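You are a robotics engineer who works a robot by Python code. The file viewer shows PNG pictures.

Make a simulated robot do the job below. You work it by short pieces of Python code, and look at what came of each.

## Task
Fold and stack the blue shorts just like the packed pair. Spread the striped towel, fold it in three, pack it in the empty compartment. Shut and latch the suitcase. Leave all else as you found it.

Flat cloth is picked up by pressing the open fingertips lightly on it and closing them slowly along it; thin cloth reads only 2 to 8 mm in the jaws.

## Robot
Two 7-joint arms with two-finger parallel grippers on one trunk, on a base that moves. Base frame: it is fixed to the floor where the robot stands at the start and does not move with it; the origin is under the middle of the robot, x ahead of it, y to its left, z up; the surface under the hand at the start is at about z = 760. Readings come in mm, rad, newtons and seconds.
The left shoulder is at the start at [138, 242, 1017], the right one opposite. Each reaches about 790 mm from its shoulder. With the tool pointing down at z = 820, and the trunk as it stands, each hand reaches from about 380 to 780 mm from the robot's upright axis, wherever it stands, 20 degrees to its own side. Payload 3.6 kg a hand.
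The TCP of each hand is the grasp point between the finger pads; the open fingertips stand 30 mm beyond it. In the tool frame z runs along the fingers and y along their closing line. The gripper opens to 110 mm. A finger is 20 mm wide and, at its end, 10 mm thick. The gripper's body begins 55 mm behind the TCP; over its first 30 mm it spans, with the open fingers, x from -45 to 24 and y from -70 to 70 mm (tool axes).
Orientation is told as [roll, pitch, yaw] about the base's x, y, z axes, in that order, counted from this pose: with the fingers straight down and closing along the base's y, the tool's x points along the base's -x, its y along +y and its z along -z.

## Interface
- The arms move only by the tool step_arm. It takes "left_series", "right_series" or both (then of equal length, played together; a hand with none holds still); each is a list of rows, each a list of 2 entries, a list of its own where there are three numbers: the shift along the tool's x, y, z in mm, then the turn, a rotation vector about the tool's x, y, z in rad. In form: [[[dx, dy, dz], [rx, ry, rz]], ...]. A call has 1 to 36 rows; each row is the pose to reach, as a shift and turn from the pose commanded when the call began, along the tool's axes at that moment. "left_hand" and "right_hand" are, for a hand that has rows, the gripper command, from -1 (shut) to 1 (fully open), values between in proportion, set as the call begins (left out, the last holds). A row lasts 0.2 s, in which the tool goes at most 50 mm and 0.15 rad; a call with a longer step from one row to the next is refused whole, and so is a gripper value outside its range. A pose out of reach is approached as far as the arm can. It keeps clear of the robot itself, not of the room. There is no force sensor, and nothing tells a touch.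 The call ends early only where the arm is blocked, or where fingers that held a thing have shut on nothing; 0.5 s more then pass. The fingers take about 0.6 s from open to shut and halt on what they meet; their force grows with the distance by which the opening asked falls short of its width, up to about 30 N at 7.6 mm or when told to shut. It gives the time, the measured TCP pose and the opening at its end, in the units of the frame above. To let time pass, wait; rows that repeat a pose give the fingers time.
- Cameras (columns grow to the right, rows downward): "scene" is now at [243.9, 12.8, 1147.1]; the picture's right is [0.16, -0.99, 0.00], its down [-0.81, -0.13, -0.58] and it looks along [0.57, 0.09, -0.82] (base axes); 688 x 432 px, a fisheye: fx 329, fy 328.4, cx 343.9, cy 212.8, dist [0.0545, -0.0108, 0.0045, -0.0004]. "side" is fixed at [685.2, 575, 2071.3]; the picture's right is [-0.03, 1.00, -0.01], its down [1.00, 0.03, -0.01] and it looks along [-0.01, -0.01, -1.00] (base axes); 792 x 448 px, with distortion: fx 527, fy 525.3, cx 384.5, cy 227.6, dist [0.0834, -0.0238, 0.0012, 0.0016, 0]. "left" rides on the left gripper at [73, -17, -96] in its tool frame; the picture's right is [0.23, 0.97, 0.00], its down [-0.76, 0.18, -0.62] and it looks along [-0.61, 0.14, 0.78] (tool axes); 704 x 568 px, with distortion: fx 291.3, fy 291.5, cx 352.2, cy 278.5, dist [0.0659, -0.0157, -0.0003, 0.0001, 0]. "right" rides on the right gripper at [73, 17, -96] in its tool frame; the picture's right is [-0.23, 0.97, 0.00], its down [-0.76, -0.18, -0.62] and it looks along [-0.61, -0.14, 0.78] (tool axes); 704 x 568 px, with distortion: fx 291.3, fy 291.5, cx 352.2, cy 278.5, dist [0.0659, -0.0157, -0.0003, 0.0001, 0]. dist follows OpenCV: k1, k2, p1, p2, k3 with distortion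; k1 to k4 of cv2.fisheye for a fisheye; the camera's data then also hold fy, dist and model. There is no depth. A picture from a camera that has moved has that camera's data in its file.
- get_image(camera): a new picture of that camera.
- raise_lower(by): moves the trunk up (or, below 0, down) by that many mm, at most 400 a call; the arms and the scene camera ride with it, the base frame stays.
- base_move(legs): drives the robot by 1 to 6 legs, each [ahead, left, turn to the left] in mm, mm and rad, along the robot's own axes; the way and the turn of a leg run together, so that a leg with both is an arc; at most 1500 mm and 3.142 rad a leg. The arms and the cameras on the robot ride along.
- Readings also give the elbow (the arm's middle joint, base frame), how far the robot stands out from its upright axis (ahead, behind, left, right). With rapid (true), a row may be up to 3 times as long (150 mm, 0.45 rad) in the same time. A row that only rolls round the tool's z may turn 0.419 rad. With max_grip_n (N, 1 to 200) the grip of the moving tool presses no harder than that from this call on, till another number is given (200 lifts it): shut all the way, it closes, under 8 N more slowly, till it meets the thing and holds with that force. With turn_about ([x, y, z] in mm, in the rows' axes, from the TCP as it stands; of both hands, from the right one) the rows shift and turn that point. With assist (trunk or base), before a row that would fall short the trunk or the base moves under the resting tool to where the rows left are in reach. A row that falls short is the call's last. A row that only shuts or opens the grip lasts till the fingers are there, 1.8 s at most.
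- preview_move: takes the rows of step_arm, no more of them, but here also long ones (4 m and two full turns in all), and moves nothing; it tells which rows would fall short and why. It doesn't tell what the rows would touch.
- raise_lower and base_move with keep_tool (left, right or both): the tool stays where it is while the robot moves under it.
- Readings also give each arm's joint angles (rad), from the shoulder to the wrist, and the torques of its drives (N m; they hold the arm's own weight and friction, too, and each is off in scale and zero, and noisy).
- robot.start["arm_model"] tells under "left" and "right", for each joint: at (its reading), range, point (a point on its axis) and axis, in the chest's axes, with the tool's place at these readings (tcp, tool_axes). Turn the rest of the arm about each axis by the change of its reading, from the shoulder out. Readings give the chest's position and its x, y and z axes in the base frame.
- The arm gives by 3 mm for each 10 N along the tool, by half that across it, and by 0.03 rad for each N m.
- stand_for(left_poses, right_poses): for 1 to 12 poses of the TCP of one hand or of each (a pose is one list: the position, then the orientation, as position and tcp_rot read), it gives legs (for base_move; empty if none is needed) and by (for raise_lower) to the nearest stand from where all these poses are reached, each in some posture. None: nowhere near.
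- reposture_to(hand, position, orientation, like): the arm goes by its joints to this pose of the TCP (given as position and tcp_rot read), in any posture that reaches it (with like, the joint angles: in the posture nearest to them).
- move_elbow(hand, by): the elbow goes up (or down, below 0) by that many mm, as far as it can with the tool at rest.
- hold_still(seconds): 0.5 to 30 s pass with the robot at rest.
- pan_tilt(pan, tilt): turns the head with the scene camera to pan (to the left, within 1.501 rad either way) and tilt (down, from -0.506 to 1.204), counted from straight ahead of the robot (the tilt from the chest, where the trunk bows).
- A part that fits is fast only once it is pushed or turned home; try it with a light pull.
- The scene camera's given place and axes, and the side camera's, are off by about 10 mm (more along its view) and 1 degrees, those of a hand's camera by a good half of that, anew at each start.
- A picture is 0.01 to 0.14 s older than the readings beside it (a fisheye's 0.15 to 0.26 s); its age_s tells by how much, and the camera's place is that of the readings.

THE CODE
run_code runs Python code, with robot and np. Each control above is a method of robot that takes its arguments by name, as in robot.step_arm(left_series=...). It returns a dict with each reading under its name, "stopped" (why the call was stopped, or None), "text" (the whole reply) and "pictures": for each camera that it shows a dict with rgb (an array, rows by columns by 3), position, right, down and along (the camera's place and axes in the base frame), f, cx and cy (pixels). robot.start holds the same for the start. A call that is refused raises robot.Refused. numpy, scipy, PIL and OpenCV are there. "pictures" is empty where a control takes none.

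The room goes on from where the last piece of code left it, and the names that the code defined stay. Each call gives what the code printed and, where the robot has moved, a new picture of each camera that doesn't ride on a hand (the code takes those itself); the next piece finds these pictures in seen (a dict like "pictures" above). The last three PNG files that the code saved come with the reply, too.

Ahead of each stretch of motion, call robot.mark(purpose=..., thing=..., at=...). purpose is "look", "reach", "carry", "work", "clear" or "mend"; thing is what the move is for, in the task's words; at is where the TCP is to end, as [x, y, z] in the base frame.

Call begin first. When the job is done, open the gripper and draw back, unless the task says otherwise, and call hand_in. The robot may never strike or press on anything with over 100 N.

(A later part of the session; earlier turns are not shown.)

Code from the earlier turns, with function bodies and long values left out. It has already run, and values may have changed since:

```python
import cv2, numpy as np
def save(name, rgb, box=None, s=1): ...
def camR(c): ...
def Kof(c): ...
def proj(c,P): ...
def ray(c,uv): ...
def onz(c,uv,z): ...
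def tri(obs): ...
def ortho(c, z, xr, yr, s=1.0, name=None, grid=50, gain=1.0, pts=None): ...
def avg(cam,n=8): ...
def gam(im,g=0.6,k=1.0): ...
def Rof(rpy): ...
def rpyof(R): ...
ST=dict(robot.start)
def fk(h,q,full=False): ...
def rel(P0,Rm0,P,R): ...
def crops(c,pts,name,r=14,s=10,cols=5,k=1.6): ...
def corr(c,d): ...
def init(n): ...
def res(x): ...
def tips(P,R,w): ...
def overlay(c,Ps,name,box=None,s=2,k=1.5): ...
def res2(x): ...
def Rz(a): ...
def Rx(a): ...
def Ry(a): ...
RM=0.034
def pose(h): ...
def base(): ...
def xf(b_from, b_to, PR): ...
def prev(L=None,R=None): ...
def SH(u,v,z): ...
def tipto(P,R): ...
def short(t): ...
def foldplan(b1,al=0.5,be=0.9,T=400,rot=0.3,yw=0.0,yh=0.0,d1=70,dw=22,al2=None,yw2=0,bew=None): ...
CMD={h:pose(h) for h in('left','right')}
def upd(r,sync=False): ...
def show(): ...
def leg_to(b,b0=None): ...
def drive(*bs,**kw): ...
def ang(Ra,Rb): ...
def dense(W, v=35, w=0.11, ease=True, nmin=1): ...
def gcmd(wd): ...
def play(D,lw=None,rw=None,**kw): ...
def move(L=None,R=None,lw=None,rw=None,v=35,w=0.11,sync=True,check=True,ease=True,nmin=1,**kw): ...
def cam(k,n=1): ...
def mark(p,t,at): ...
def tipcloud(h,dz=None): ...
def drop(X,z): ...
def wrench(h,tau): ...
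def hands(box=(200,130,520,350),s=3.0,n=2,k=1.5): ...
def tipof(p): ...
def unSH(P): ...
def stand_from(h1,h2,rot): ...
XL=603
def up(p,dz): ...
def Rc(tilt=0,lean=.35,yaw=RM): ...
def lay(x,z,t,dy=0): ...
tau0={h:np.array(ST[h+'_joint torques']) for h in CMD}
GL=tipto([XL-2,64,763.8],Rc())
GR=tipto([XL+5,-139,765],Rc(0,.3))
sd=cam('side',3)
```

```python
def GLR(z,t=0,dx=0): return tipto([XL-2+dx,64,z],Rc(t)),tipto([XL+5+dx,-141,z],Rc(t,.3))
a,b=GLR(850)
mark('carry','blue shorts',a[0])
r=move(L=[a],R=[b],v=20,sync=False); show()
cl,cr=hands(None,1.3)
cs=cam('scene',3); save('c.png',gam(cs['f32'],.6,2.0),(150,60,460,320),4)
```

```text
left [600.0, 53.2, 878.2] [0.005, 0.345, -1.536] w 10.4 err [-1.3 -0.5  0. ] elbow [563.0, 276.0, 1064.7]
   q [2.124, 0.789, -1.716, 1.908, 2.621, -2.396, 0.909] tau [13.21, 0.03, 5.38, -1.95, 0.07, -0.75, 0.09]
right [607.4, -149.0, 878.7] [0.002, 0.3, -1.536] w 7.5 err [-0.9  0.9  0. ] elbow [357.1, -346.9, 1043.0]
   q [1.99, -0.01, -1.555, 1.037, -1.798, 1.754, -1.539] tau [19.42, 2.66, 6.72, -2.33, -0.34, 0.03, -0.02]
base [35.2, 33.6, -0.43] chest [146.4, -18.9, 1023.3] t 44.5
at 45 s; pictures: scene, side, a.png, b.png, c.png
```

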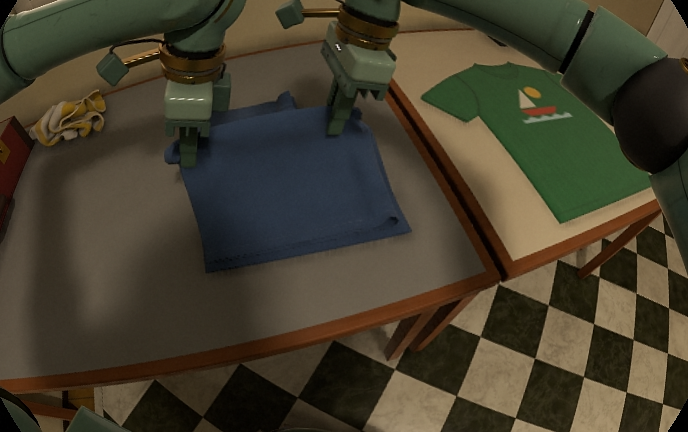

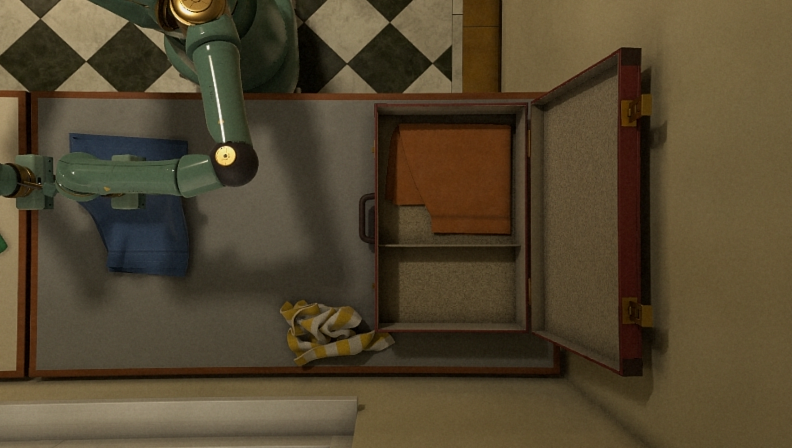

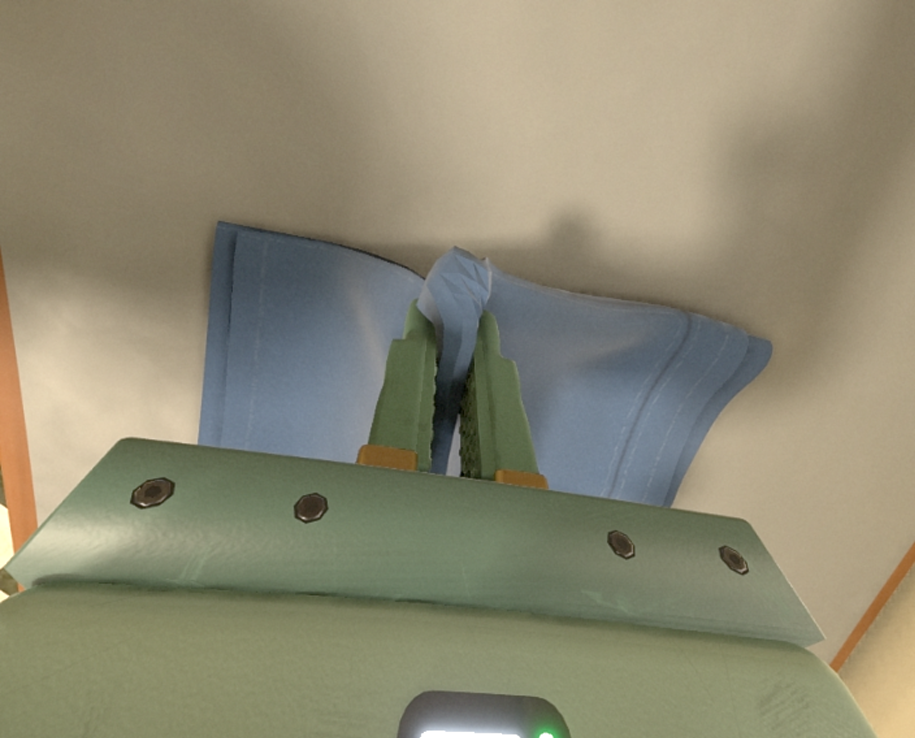

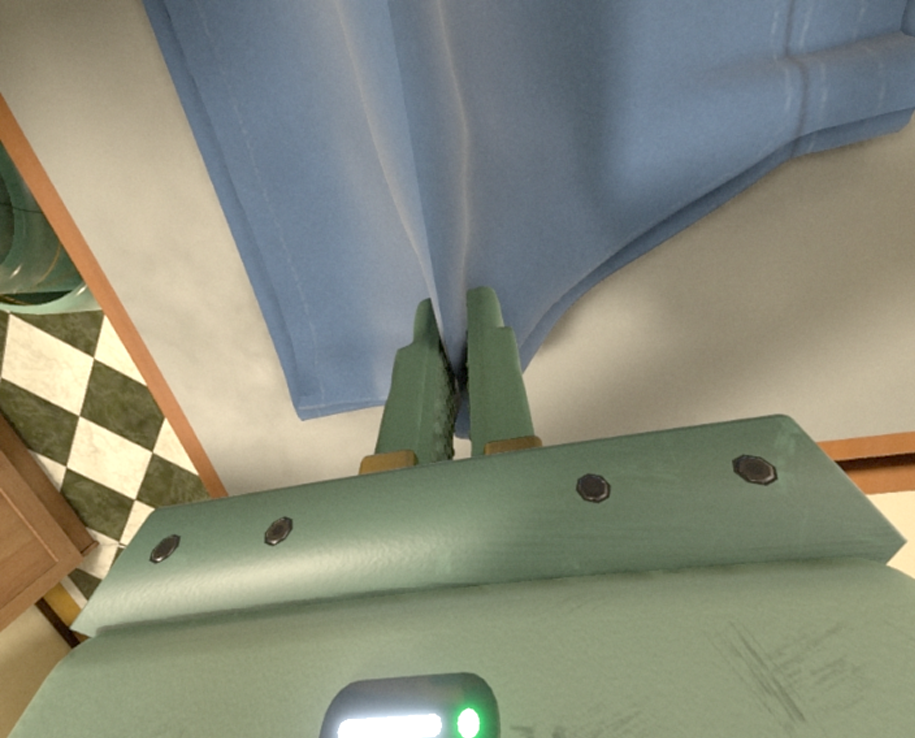

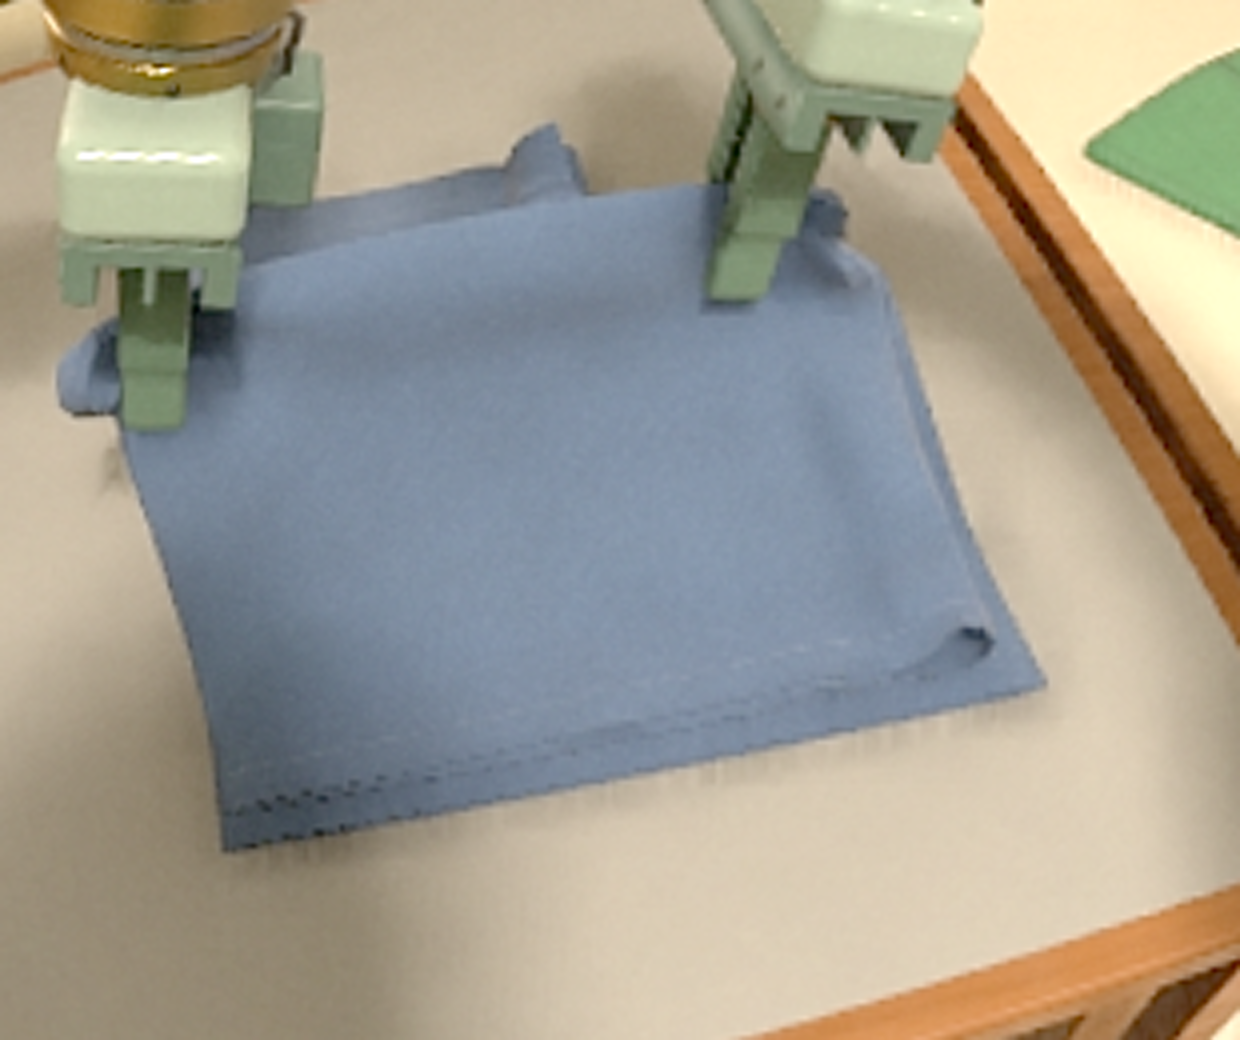

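```python
b3=np.array([20,290,.4])
def lay(x,z,t,dy=0):
    y=836+(x-454)*RM+dy
    return tipto([x-3.5,y,z],Rc(t)),tipto([x+3.5,y-205,z],Rc(t,.3))
car=[xf(b3,base(),p) for p in lay(660,1115,.75,-45)]
print([tipof(p).round(0) for p in car])
m1=GLR(960,.1); m2=(tipto([650,25,1050],Rc(.4,.35,RM-.3)),tipto([595,-173,1050],Rc(.4,.3,RM-.3)))
seq=[lay(690,1060,.9),lay(690,1005,.9),lay(570,900,.7),lay(454,812,.43),lay(420,900,.43)]
print(prev([m1[0],m2[0],car[0]]+[xf(b3,base(),p[0]) for p in seq],[m1[1],m2[1],car[1]]+[xf(b3,base(),p[1]) for p in seq]))
def tw(Ls,Rs):
    return [round(float(np.linalg.norm(tipof(a)-tipof(b)))) for a,b in zip(Ls,Rs)]
print(tw([m1[0],m2[0],car[0]],[m1[1],m2[1],car[1]]))
mark('carry','blue shorts',car[0][0])
r=move(L=[m1[0],m2[0],car[0]],R=[m1[1],m2[1],car[1]],v=28,w=.08); show()
cl,cr=hands(None,1.3)
```

```text
[array([ 840.,  -93., 1115.]), array([ 693., -237., 1115.])]
every row is in reach
[205, 205, 205]
left [819.1, -86.7, 1134.4] [0.78, 0.251, -2.126] w 10.4 err [ 0.3  0.  -1.2] elbow [563.9, 161.1, 1103.9]
   q [2.161, 0.4, -1.108, 1.079, 1.559, -1.901, -0.646] tau [17.07, 1.74, 5.38, 0.25, -1.07, -0.08, 0.08]
right [674.5, -229.9, 1135.1] [0.764, 0.22, -2.159] w 7.5 err [ 1.4 -0.9 -0.9] elbow [315.8, -329.9, 1180.1]
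   q [2.454, -0.005, -1.569, 1.025, -2.265, 1.686, -0.78] tau [17.46, 5.61, 6.33, -4.2, -1.19, -0.35, 0.07]
base [35.2, 33.6, -0.43] chest [146.7, -19.0, 1023.4] t 49.1
at 50 s; pictures: scene, side, a.png, b.png
```

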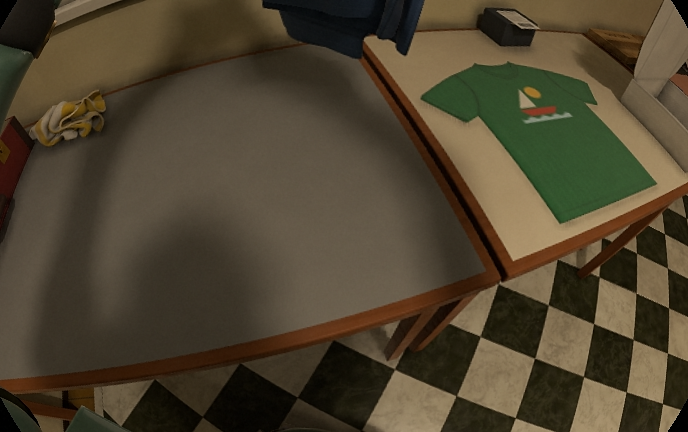

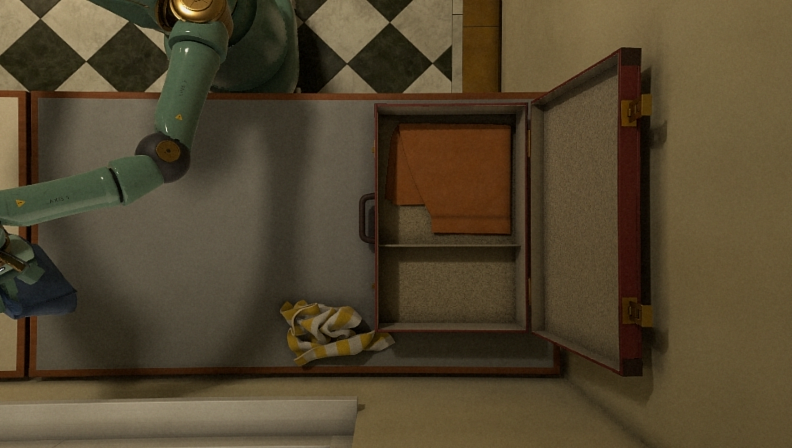

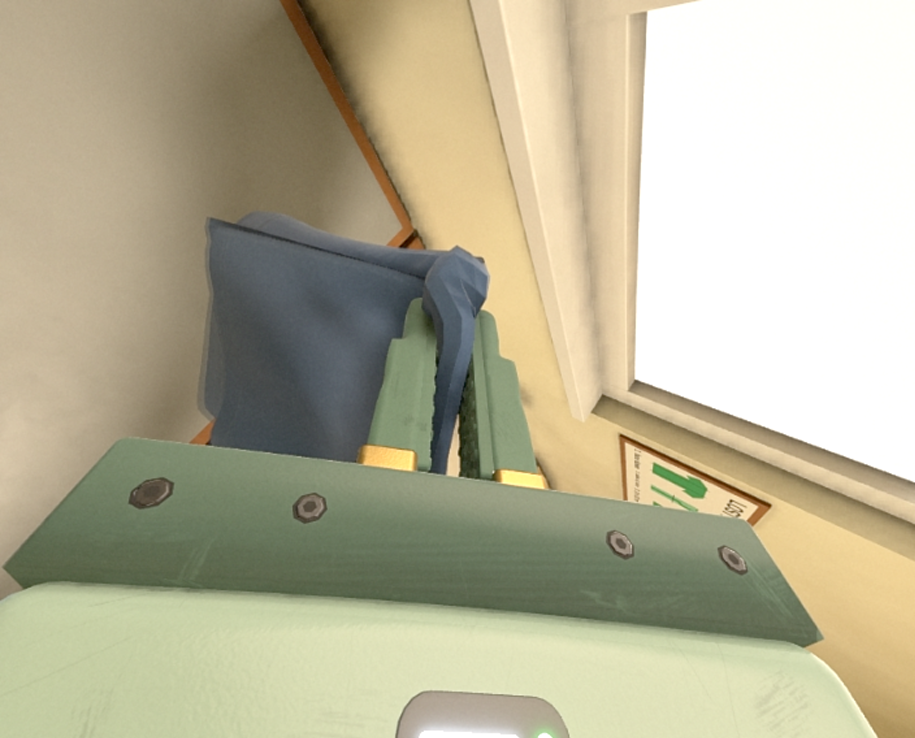

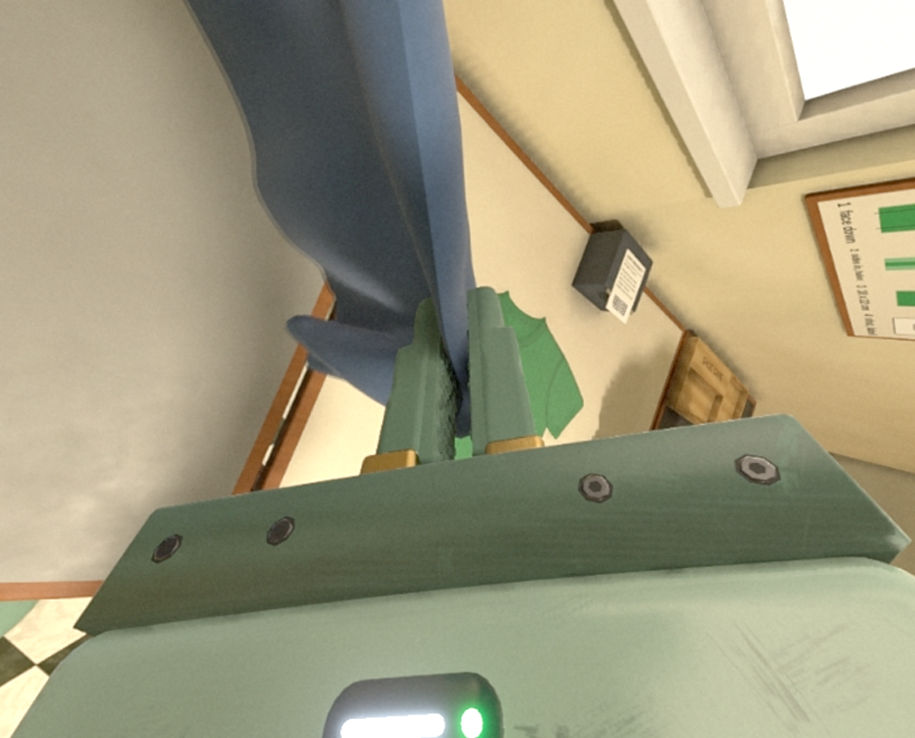

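```python
mark('carry','blue shorts',xf(base(),b3,pose('left'))[0])
r=drive(b3); show()
for h in CMD: print(tipof(pose(h)).round(0))
cl,cr=hands(None,1.3)
cs=cam('scene',3); save('c.png',gam(cs['f32'],.6,2.0),(50,0,450,280),3.5)
```

```text
legs [[-19.6, 263.65, 0.83]] took 3.6
left [634.0, 788.8, 1134.2] [0.78, 0.253, -1.288] w 9.9 err [0. 0. 0.] elbow [279.1, 765.1, 1104.1]
   q [2.159, 0.398, -1.108, 1.077, 1.553, -1.899, -0.648] tau [17.82, 2.04, 5.28, -0.04, -1.12, -0.11, -0.08]
right [643.4, 585.2, 1134.8] [0.766, 0.221, -1.323] w 7.5 err [0. 0. 0.] elbow [476.8, 251.0, 1179.0]
   q [2.452, -0.003, -1.569, 1.028, -2.267, 1.684, -0.775] tau [17.49, 4.91, 5.91, -4.82, -1.07, -0.23, -0.04]
base [26.1, 289.2, 0.402] chest [132.7, 334.8, 1023.4] t 52.7
[ 653.  800. 1114.]
[ 662.  595. 1114.]
at 54 s; pictures: scene, side, a.png, b.png, c.png
```

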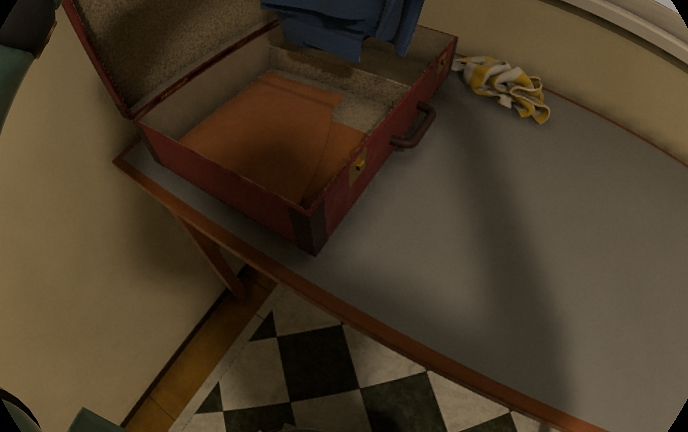

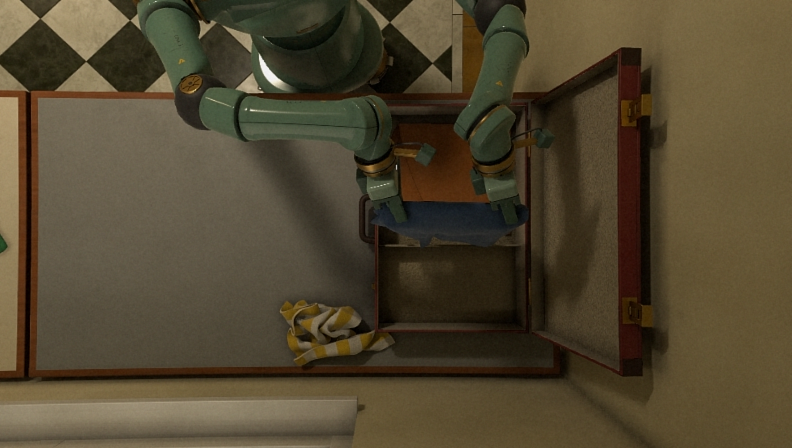

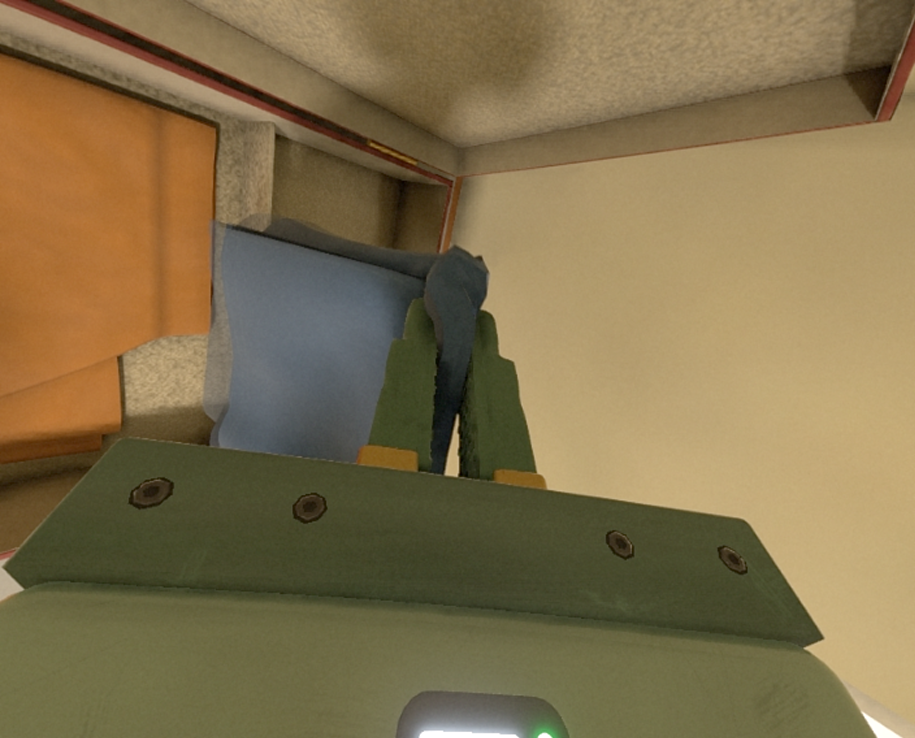

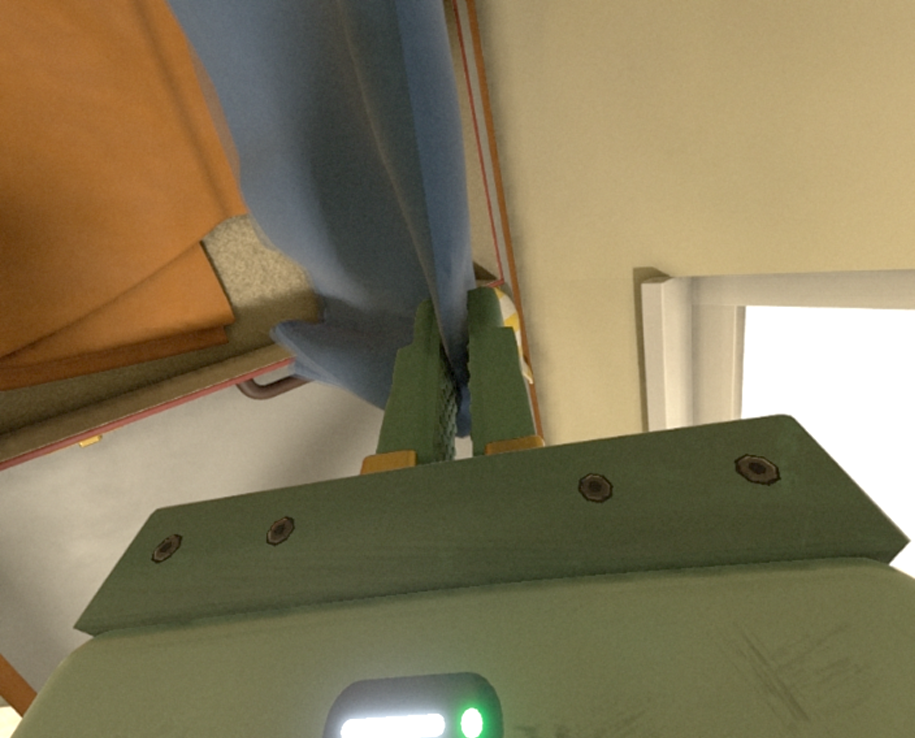

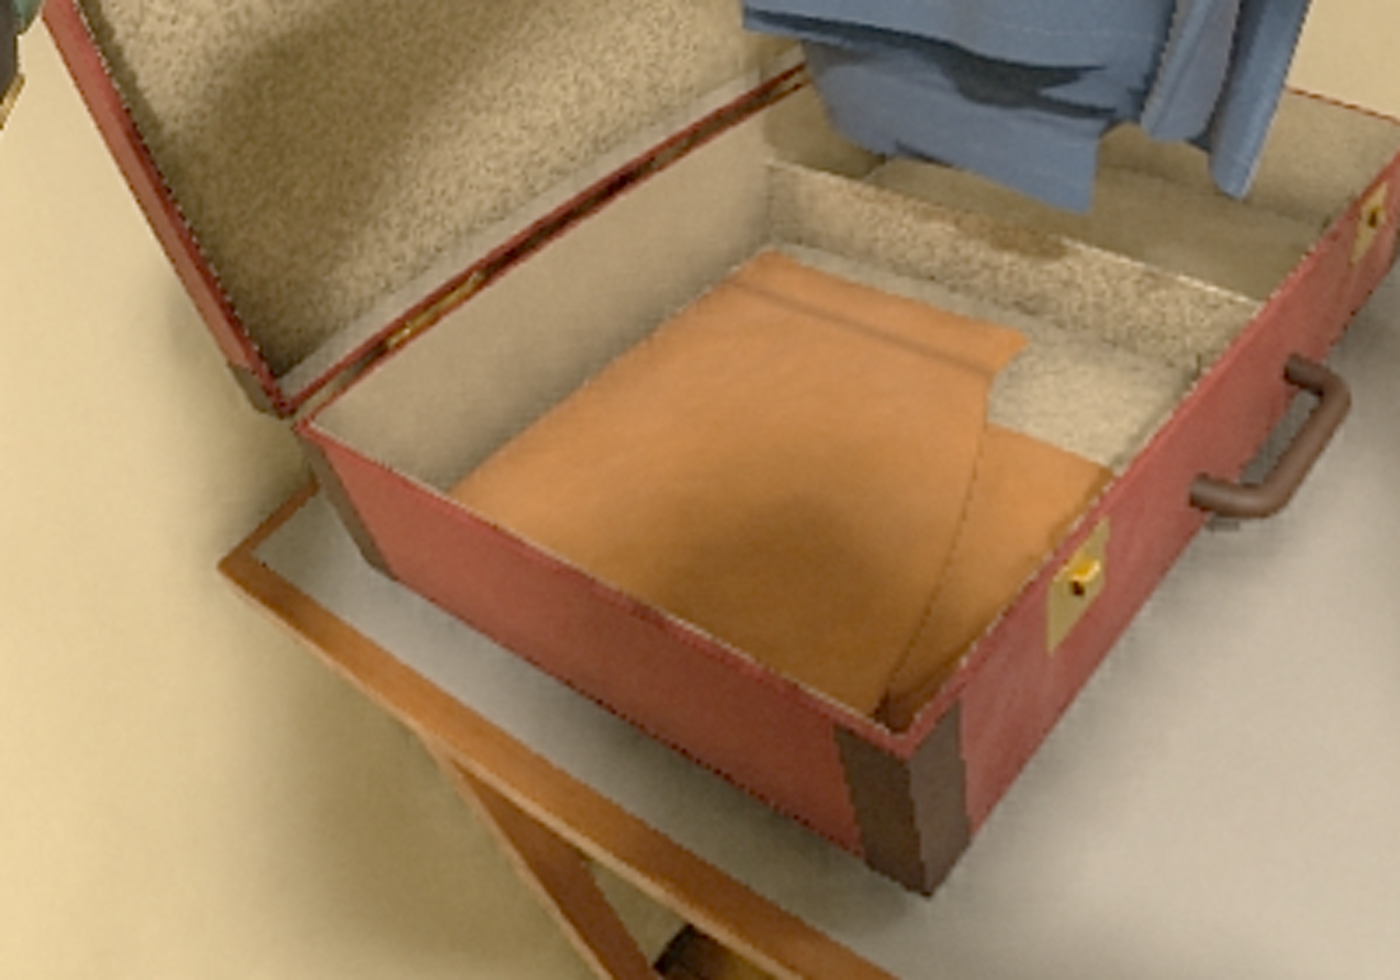

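```python
sd=cam('side',6); cs=cam('scene',6); cl=cam('left',3); cr=cam('right',3)
save('a.png',gam(sd['f32'],.6,2.2),(360,185,540,265),8)
save('b.png',gam(cs['f32'],.6,2.2),(250,0,440,75),8)
print('waistR',tri([(cs,(361.3,60.3)),(sd,(428,245))]))
print('waistL',tri([(cs,(293,42)),(sd,(490,246.5)),(cl,(197,164))]))
print('hemL',tri([(cs,(263,8)),(cl,(159,168))]))
print('orange wl',tri([(cs,(268.8,72)),(cl,(166.5,95.5))]),'wr',tri([(cs,(343.3,96.3)),(cl,(161,256)),(cr,(190.5,164.5))]))
print('rim corner',tri([(cs,(307.5,214.5)),(sd,(374.6,102.8))]))
```

```text
waistR (array([717.587584  , 667.14137243, 841.3412039 ]), [0.9, 0.9])
waistL (array([705.0971876 , 812.87327545, 841.24116531]), [5.3, 10.9, 12.5])
hemL (array([626.88762754, 805.02463863, 946.34796328]), [3.0, 3.0])
orange wl (array([683.35109451, 875.48346002, 769.8335207 ]), [0.6, 0.6]) wr (array([679.42100601, 680.34881607, 776.04751739]), [1.4, 4.7, 5.6])
rim corner (array([391.65840627, 534.3901844 , 854.71996688]), [1.2, 1.2])
at 56 s; pictures: a.png, b.png
```

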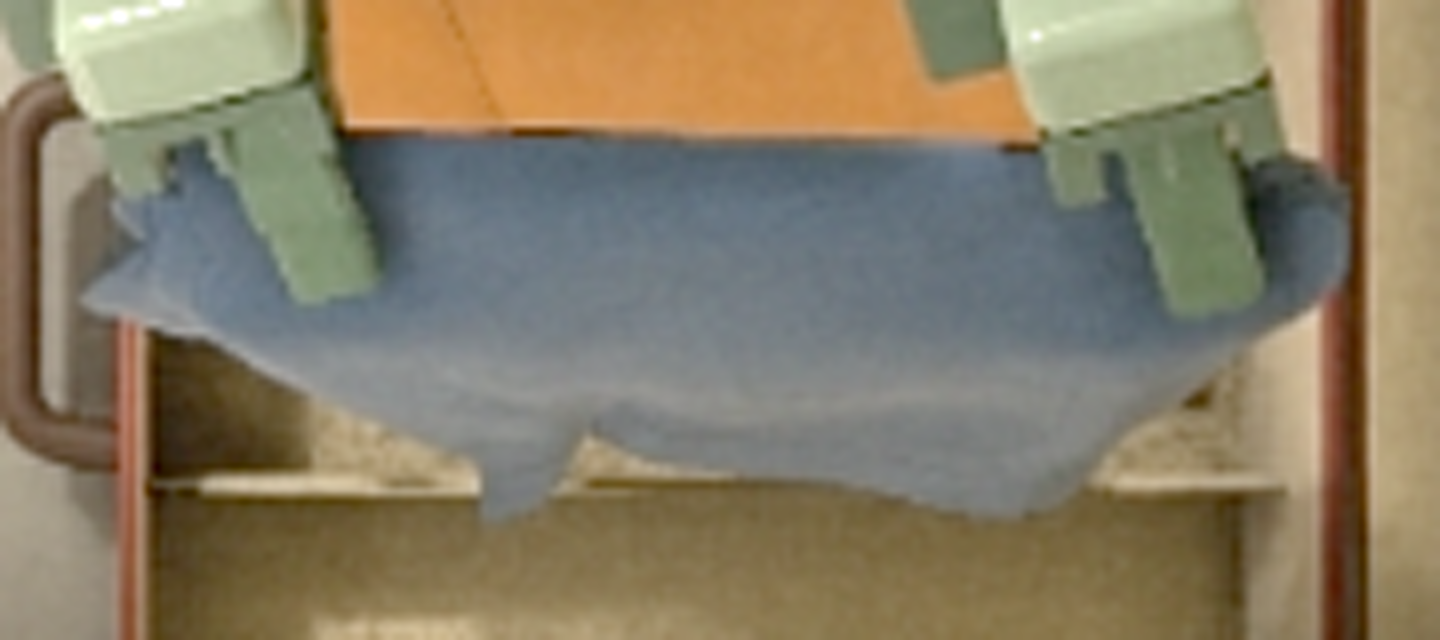

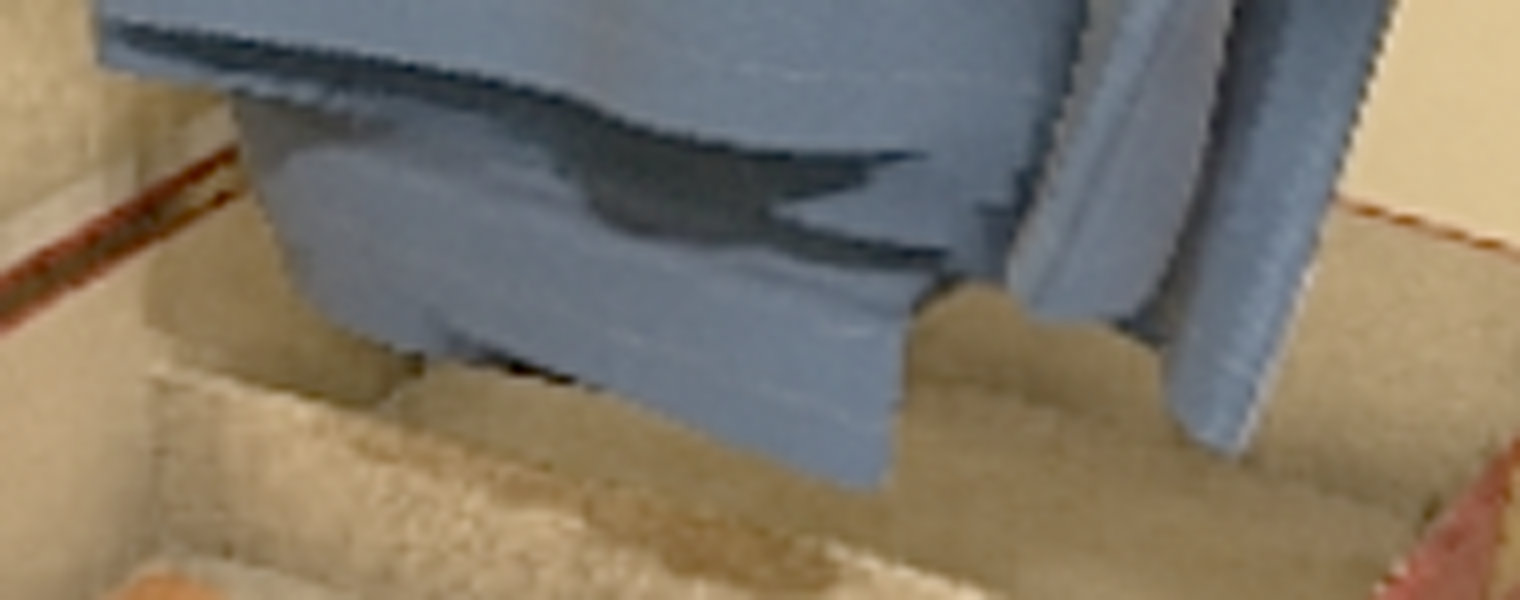

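```python
s=[lay(640,1075,.72,-8),lay(632,1005,.7,0)]
mark('carry','blue shorts',s[-1][0][0])
r=move(L=[p[0] for p in s],R=[p[1] for p in s],v=20); show()
cl,cr=hands(None,1.3)
cs=cam('scene',3); save('c.png',gam(cs['f32'],.6,2.0),(150,0,450,200),4.5)
```

```text
left [610.6, 830.2, 1026.3] [0.733, 0.262, -1.309] w 9.9 err [-0.1 -1.  -0.3] elbow [242.0, 813.8, 1037.0]
   q [1.932, 0.609, -1.114, 1.346, 1.482, -1.791, -0.648] tau [17.48, 1.08, 6.45, -0.15, -1.01, -0.3, -0.05]
right [617.3, 627.6, 1026.9] [0.726, 0.227, -1.339] w 7.5 err [-0.  0. -0.] elbow [487.1, 280.1, 1132.0]
   q [2.292, -0.077, -1.632, 1.134, -2.353, 1.6, -0.52] tau [17.33, 4.87, 6.54, -4.35, -0.77, -0.16, -0.07]
base [26.2, 289.2, 0.402] chest [132.7, 334.4, 1023.4] t 57.8
at 59 s; pictures: scene, side, a.png, b.png, c.png
```

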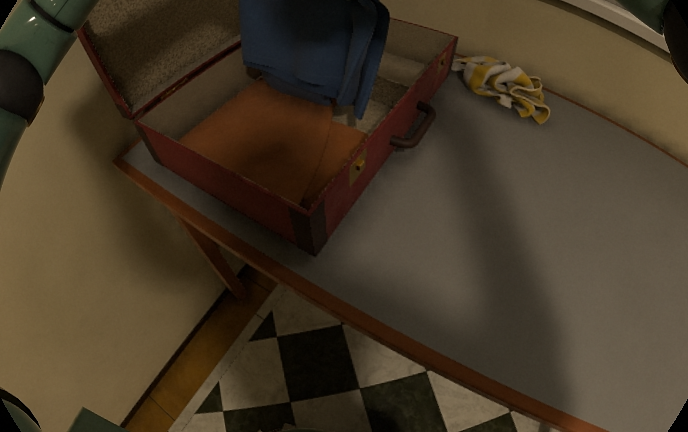

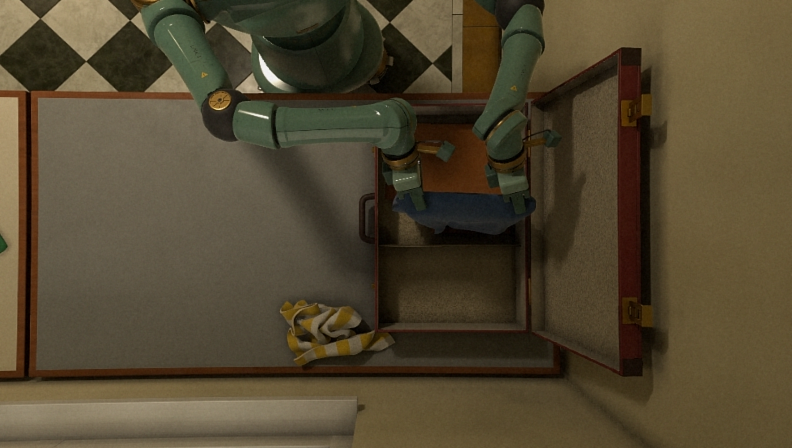

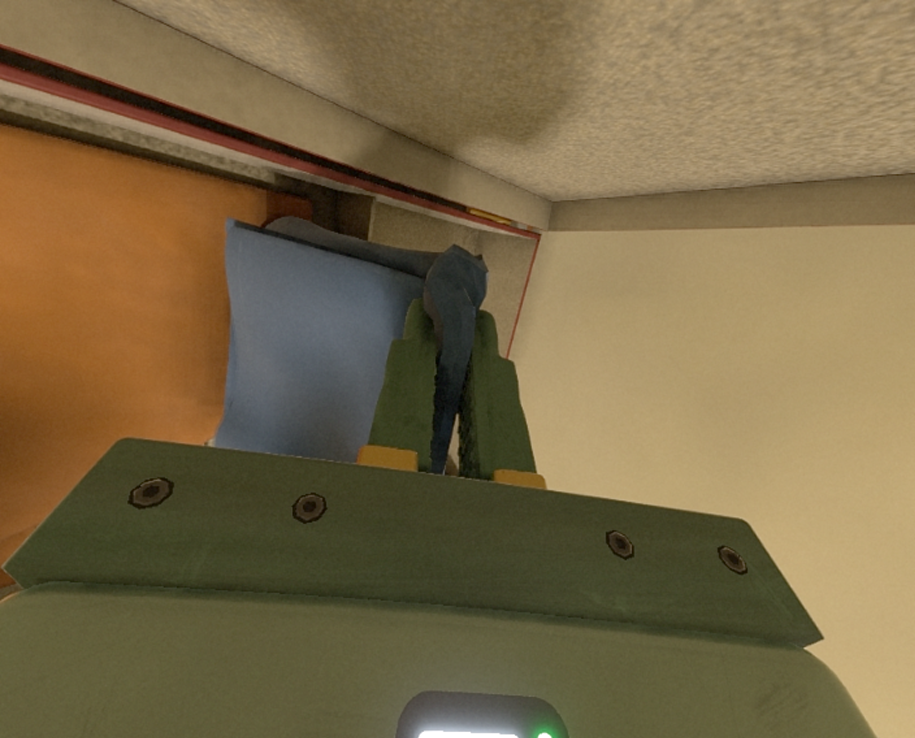

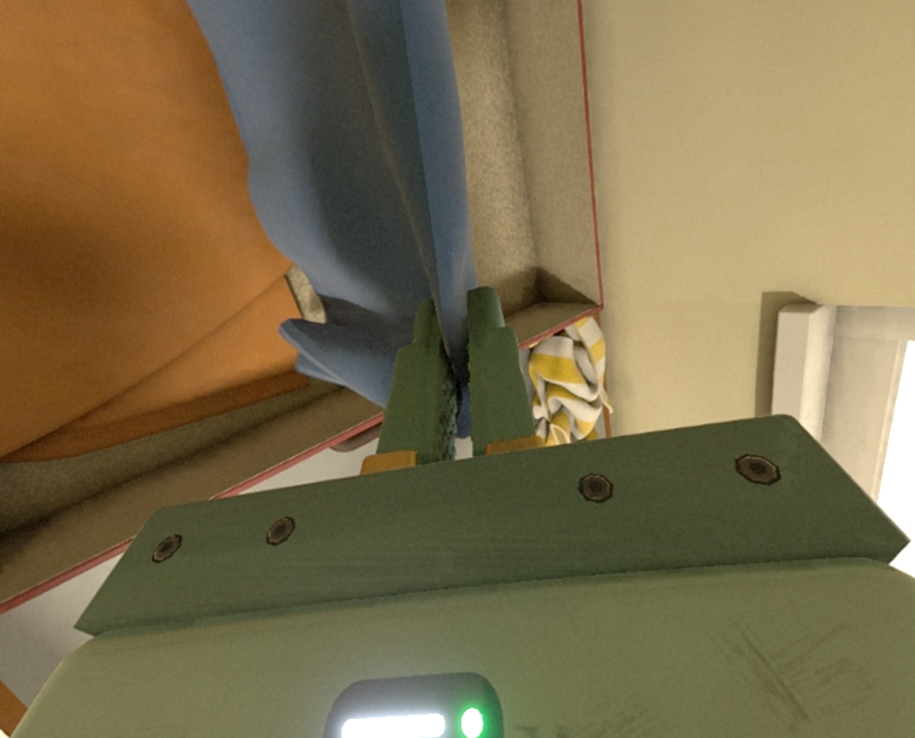

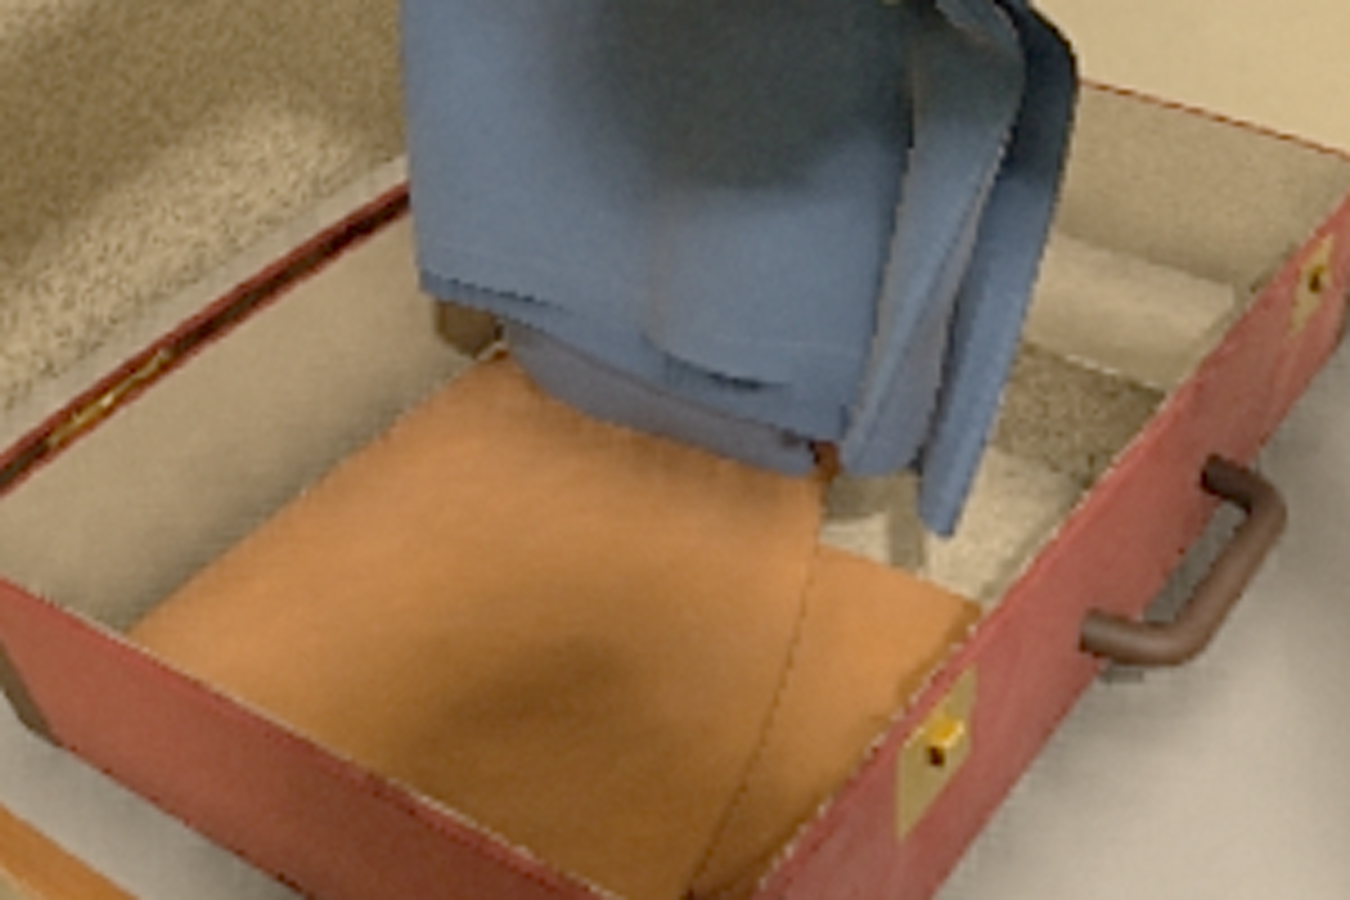

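```python
sd=cam('side',6); cs=cam('scene',8); cl=cam('left',4)
print(onz(cs,[(263,80),(278,91),(300,97),(330,105)],778).round(0))
print(onz(cs,[(263,80),(278,91),(300,97),(330,105)],800).round(0))
print(tri([(cs,(263,80)),(cl,(203,172))]))
print('hem L',tri([(cs,(243.5,64)),(cl,(175,169))]))
save('a.png',gam(sd['f32'],.5,2.4),(375,175,545,255),8)
save('b.png',gam(cs['f32'],.5,2.6),(230,45,380,130),10)
save('c.png',gam(cl['f32'],.6,1.8),(150,120,400,240),6)
```

```text
[[644. 853. 778.]
 [629. 798. 778.]
 [635. 747. 778.]
 [643. 685. 778.]]
[[620. 826. 800.]
 [606. 774. 800.]
 [611. 726. 800.]
 [619. 667. 800.]]
(array([641.64451729, 849.03701109, 781.45210055]), [0.8, 0.8])
hem L (array([601.71172777, 849.9894894 , 839.77647685]), [0.0, 0.0])
at 59 s; pictures: a.png, b.png, c.png
```

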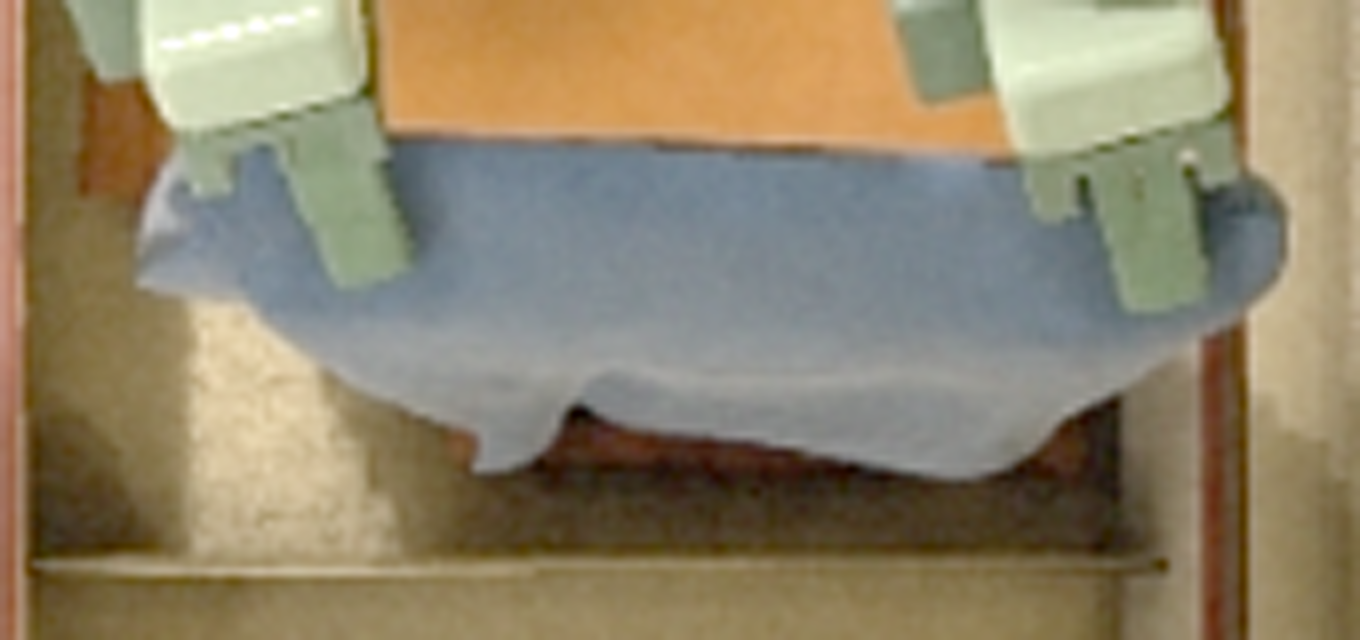

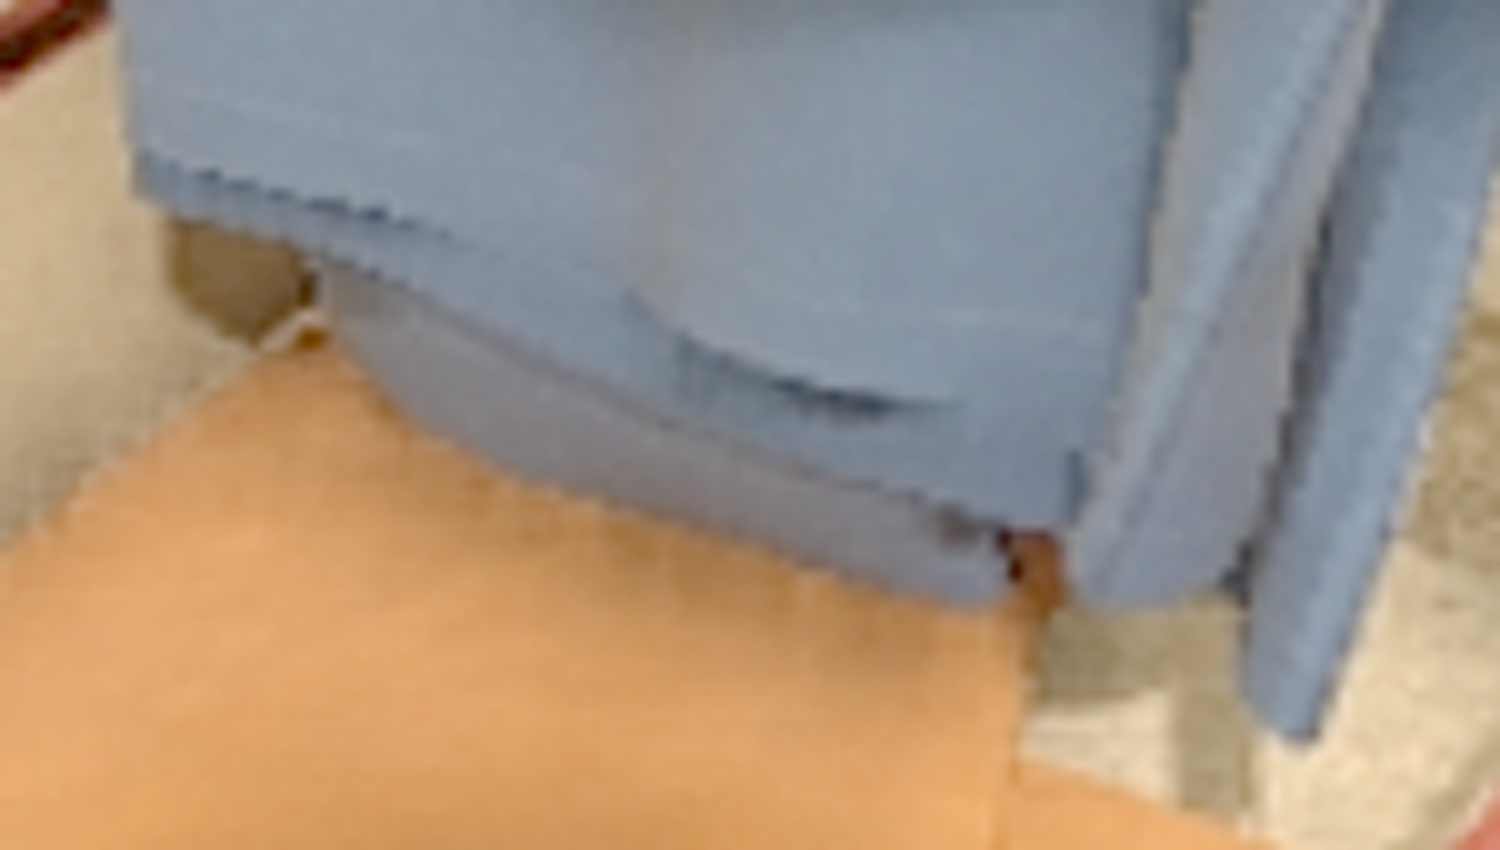

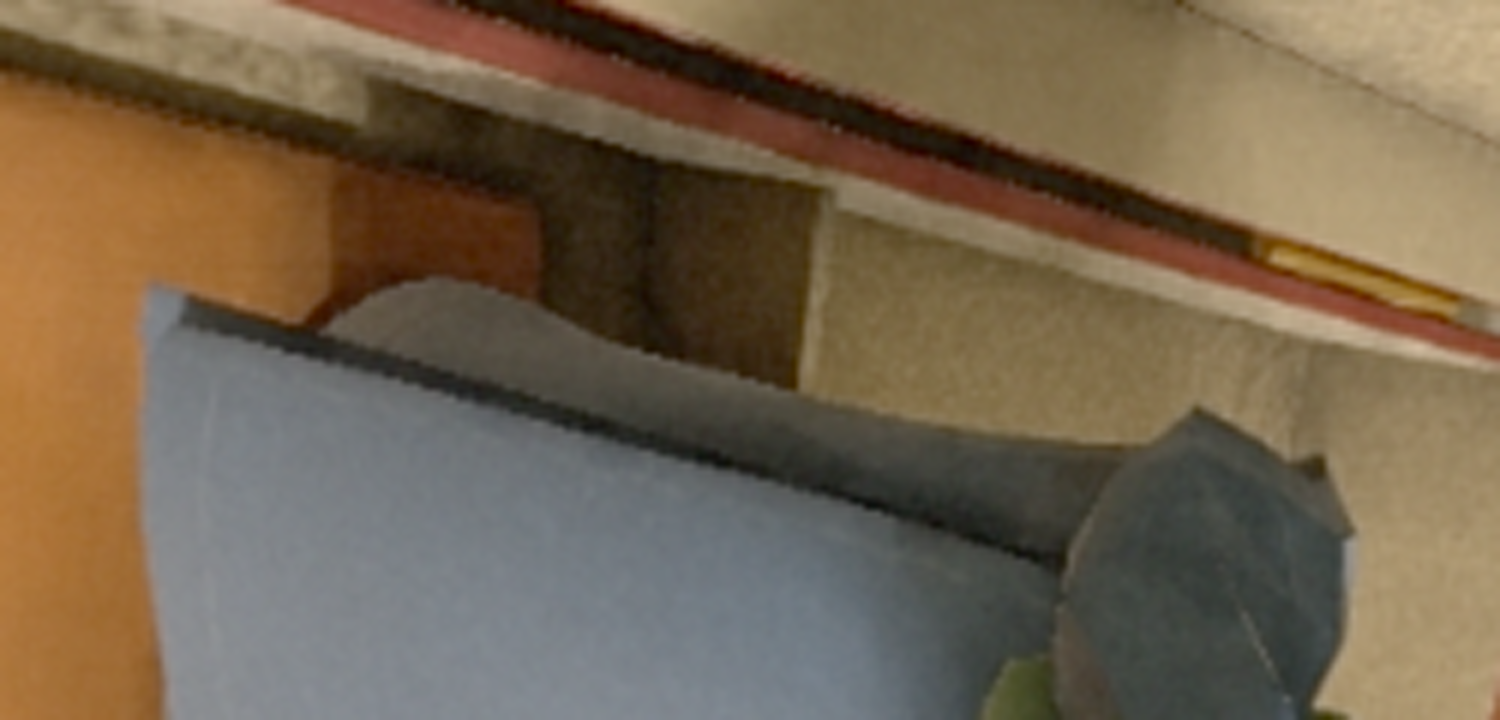

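```python
s=[lay(642,1020,.7,2),lay(680,1018,.72,3),lay(672,998,.72,3),lay(640,962,.7,3),lay(590,915,.65,3),lay(545,875,.6,3)]
mark('carry','blue shorts',s[-1][0][0])
r=move(L=[p[0] for p in s],R=[p[1] for p in s],v=17); show()
cl,cr=hands(None,1.3)
sd=cam('side',3); ortho(sd,785,(350,760),(500,930),2.4,'c.png',gain=2)
```

```text
left [526.1, 830.4, 898.7] [0.63, 0.286, -1.337] w 9.9 err [ 0.2 -0.9  0.4] elbow [160.9, 856.9, 981.8]
   q [1.693, 0.901, -1.189, 1.784, 1.433, -1.735, -0.487] tau [14.94, 3.72, 7.43, -1.44, -1.27, -0.82, 0.05]
right [532.4, 628.4, 899.1] [0.625, 0.253, -1.363] w 7.5 err [-0.2  0.7  0.4] elbow [501.2, 288.3, 1077.1]
   q [2.112, -0.082, -1.698, 1.457, -2.503, 1.621, -0.15] tau [15.94, 2.73, 7.32, -2.48, -0.17, 0.31, -0.02]
base [26.2, 289.2, 0.402] chest [132.7, 334.5, 1023.3] t 62.4
at 62 s; pictures: scene, side, a.png, b.png, c.png
```

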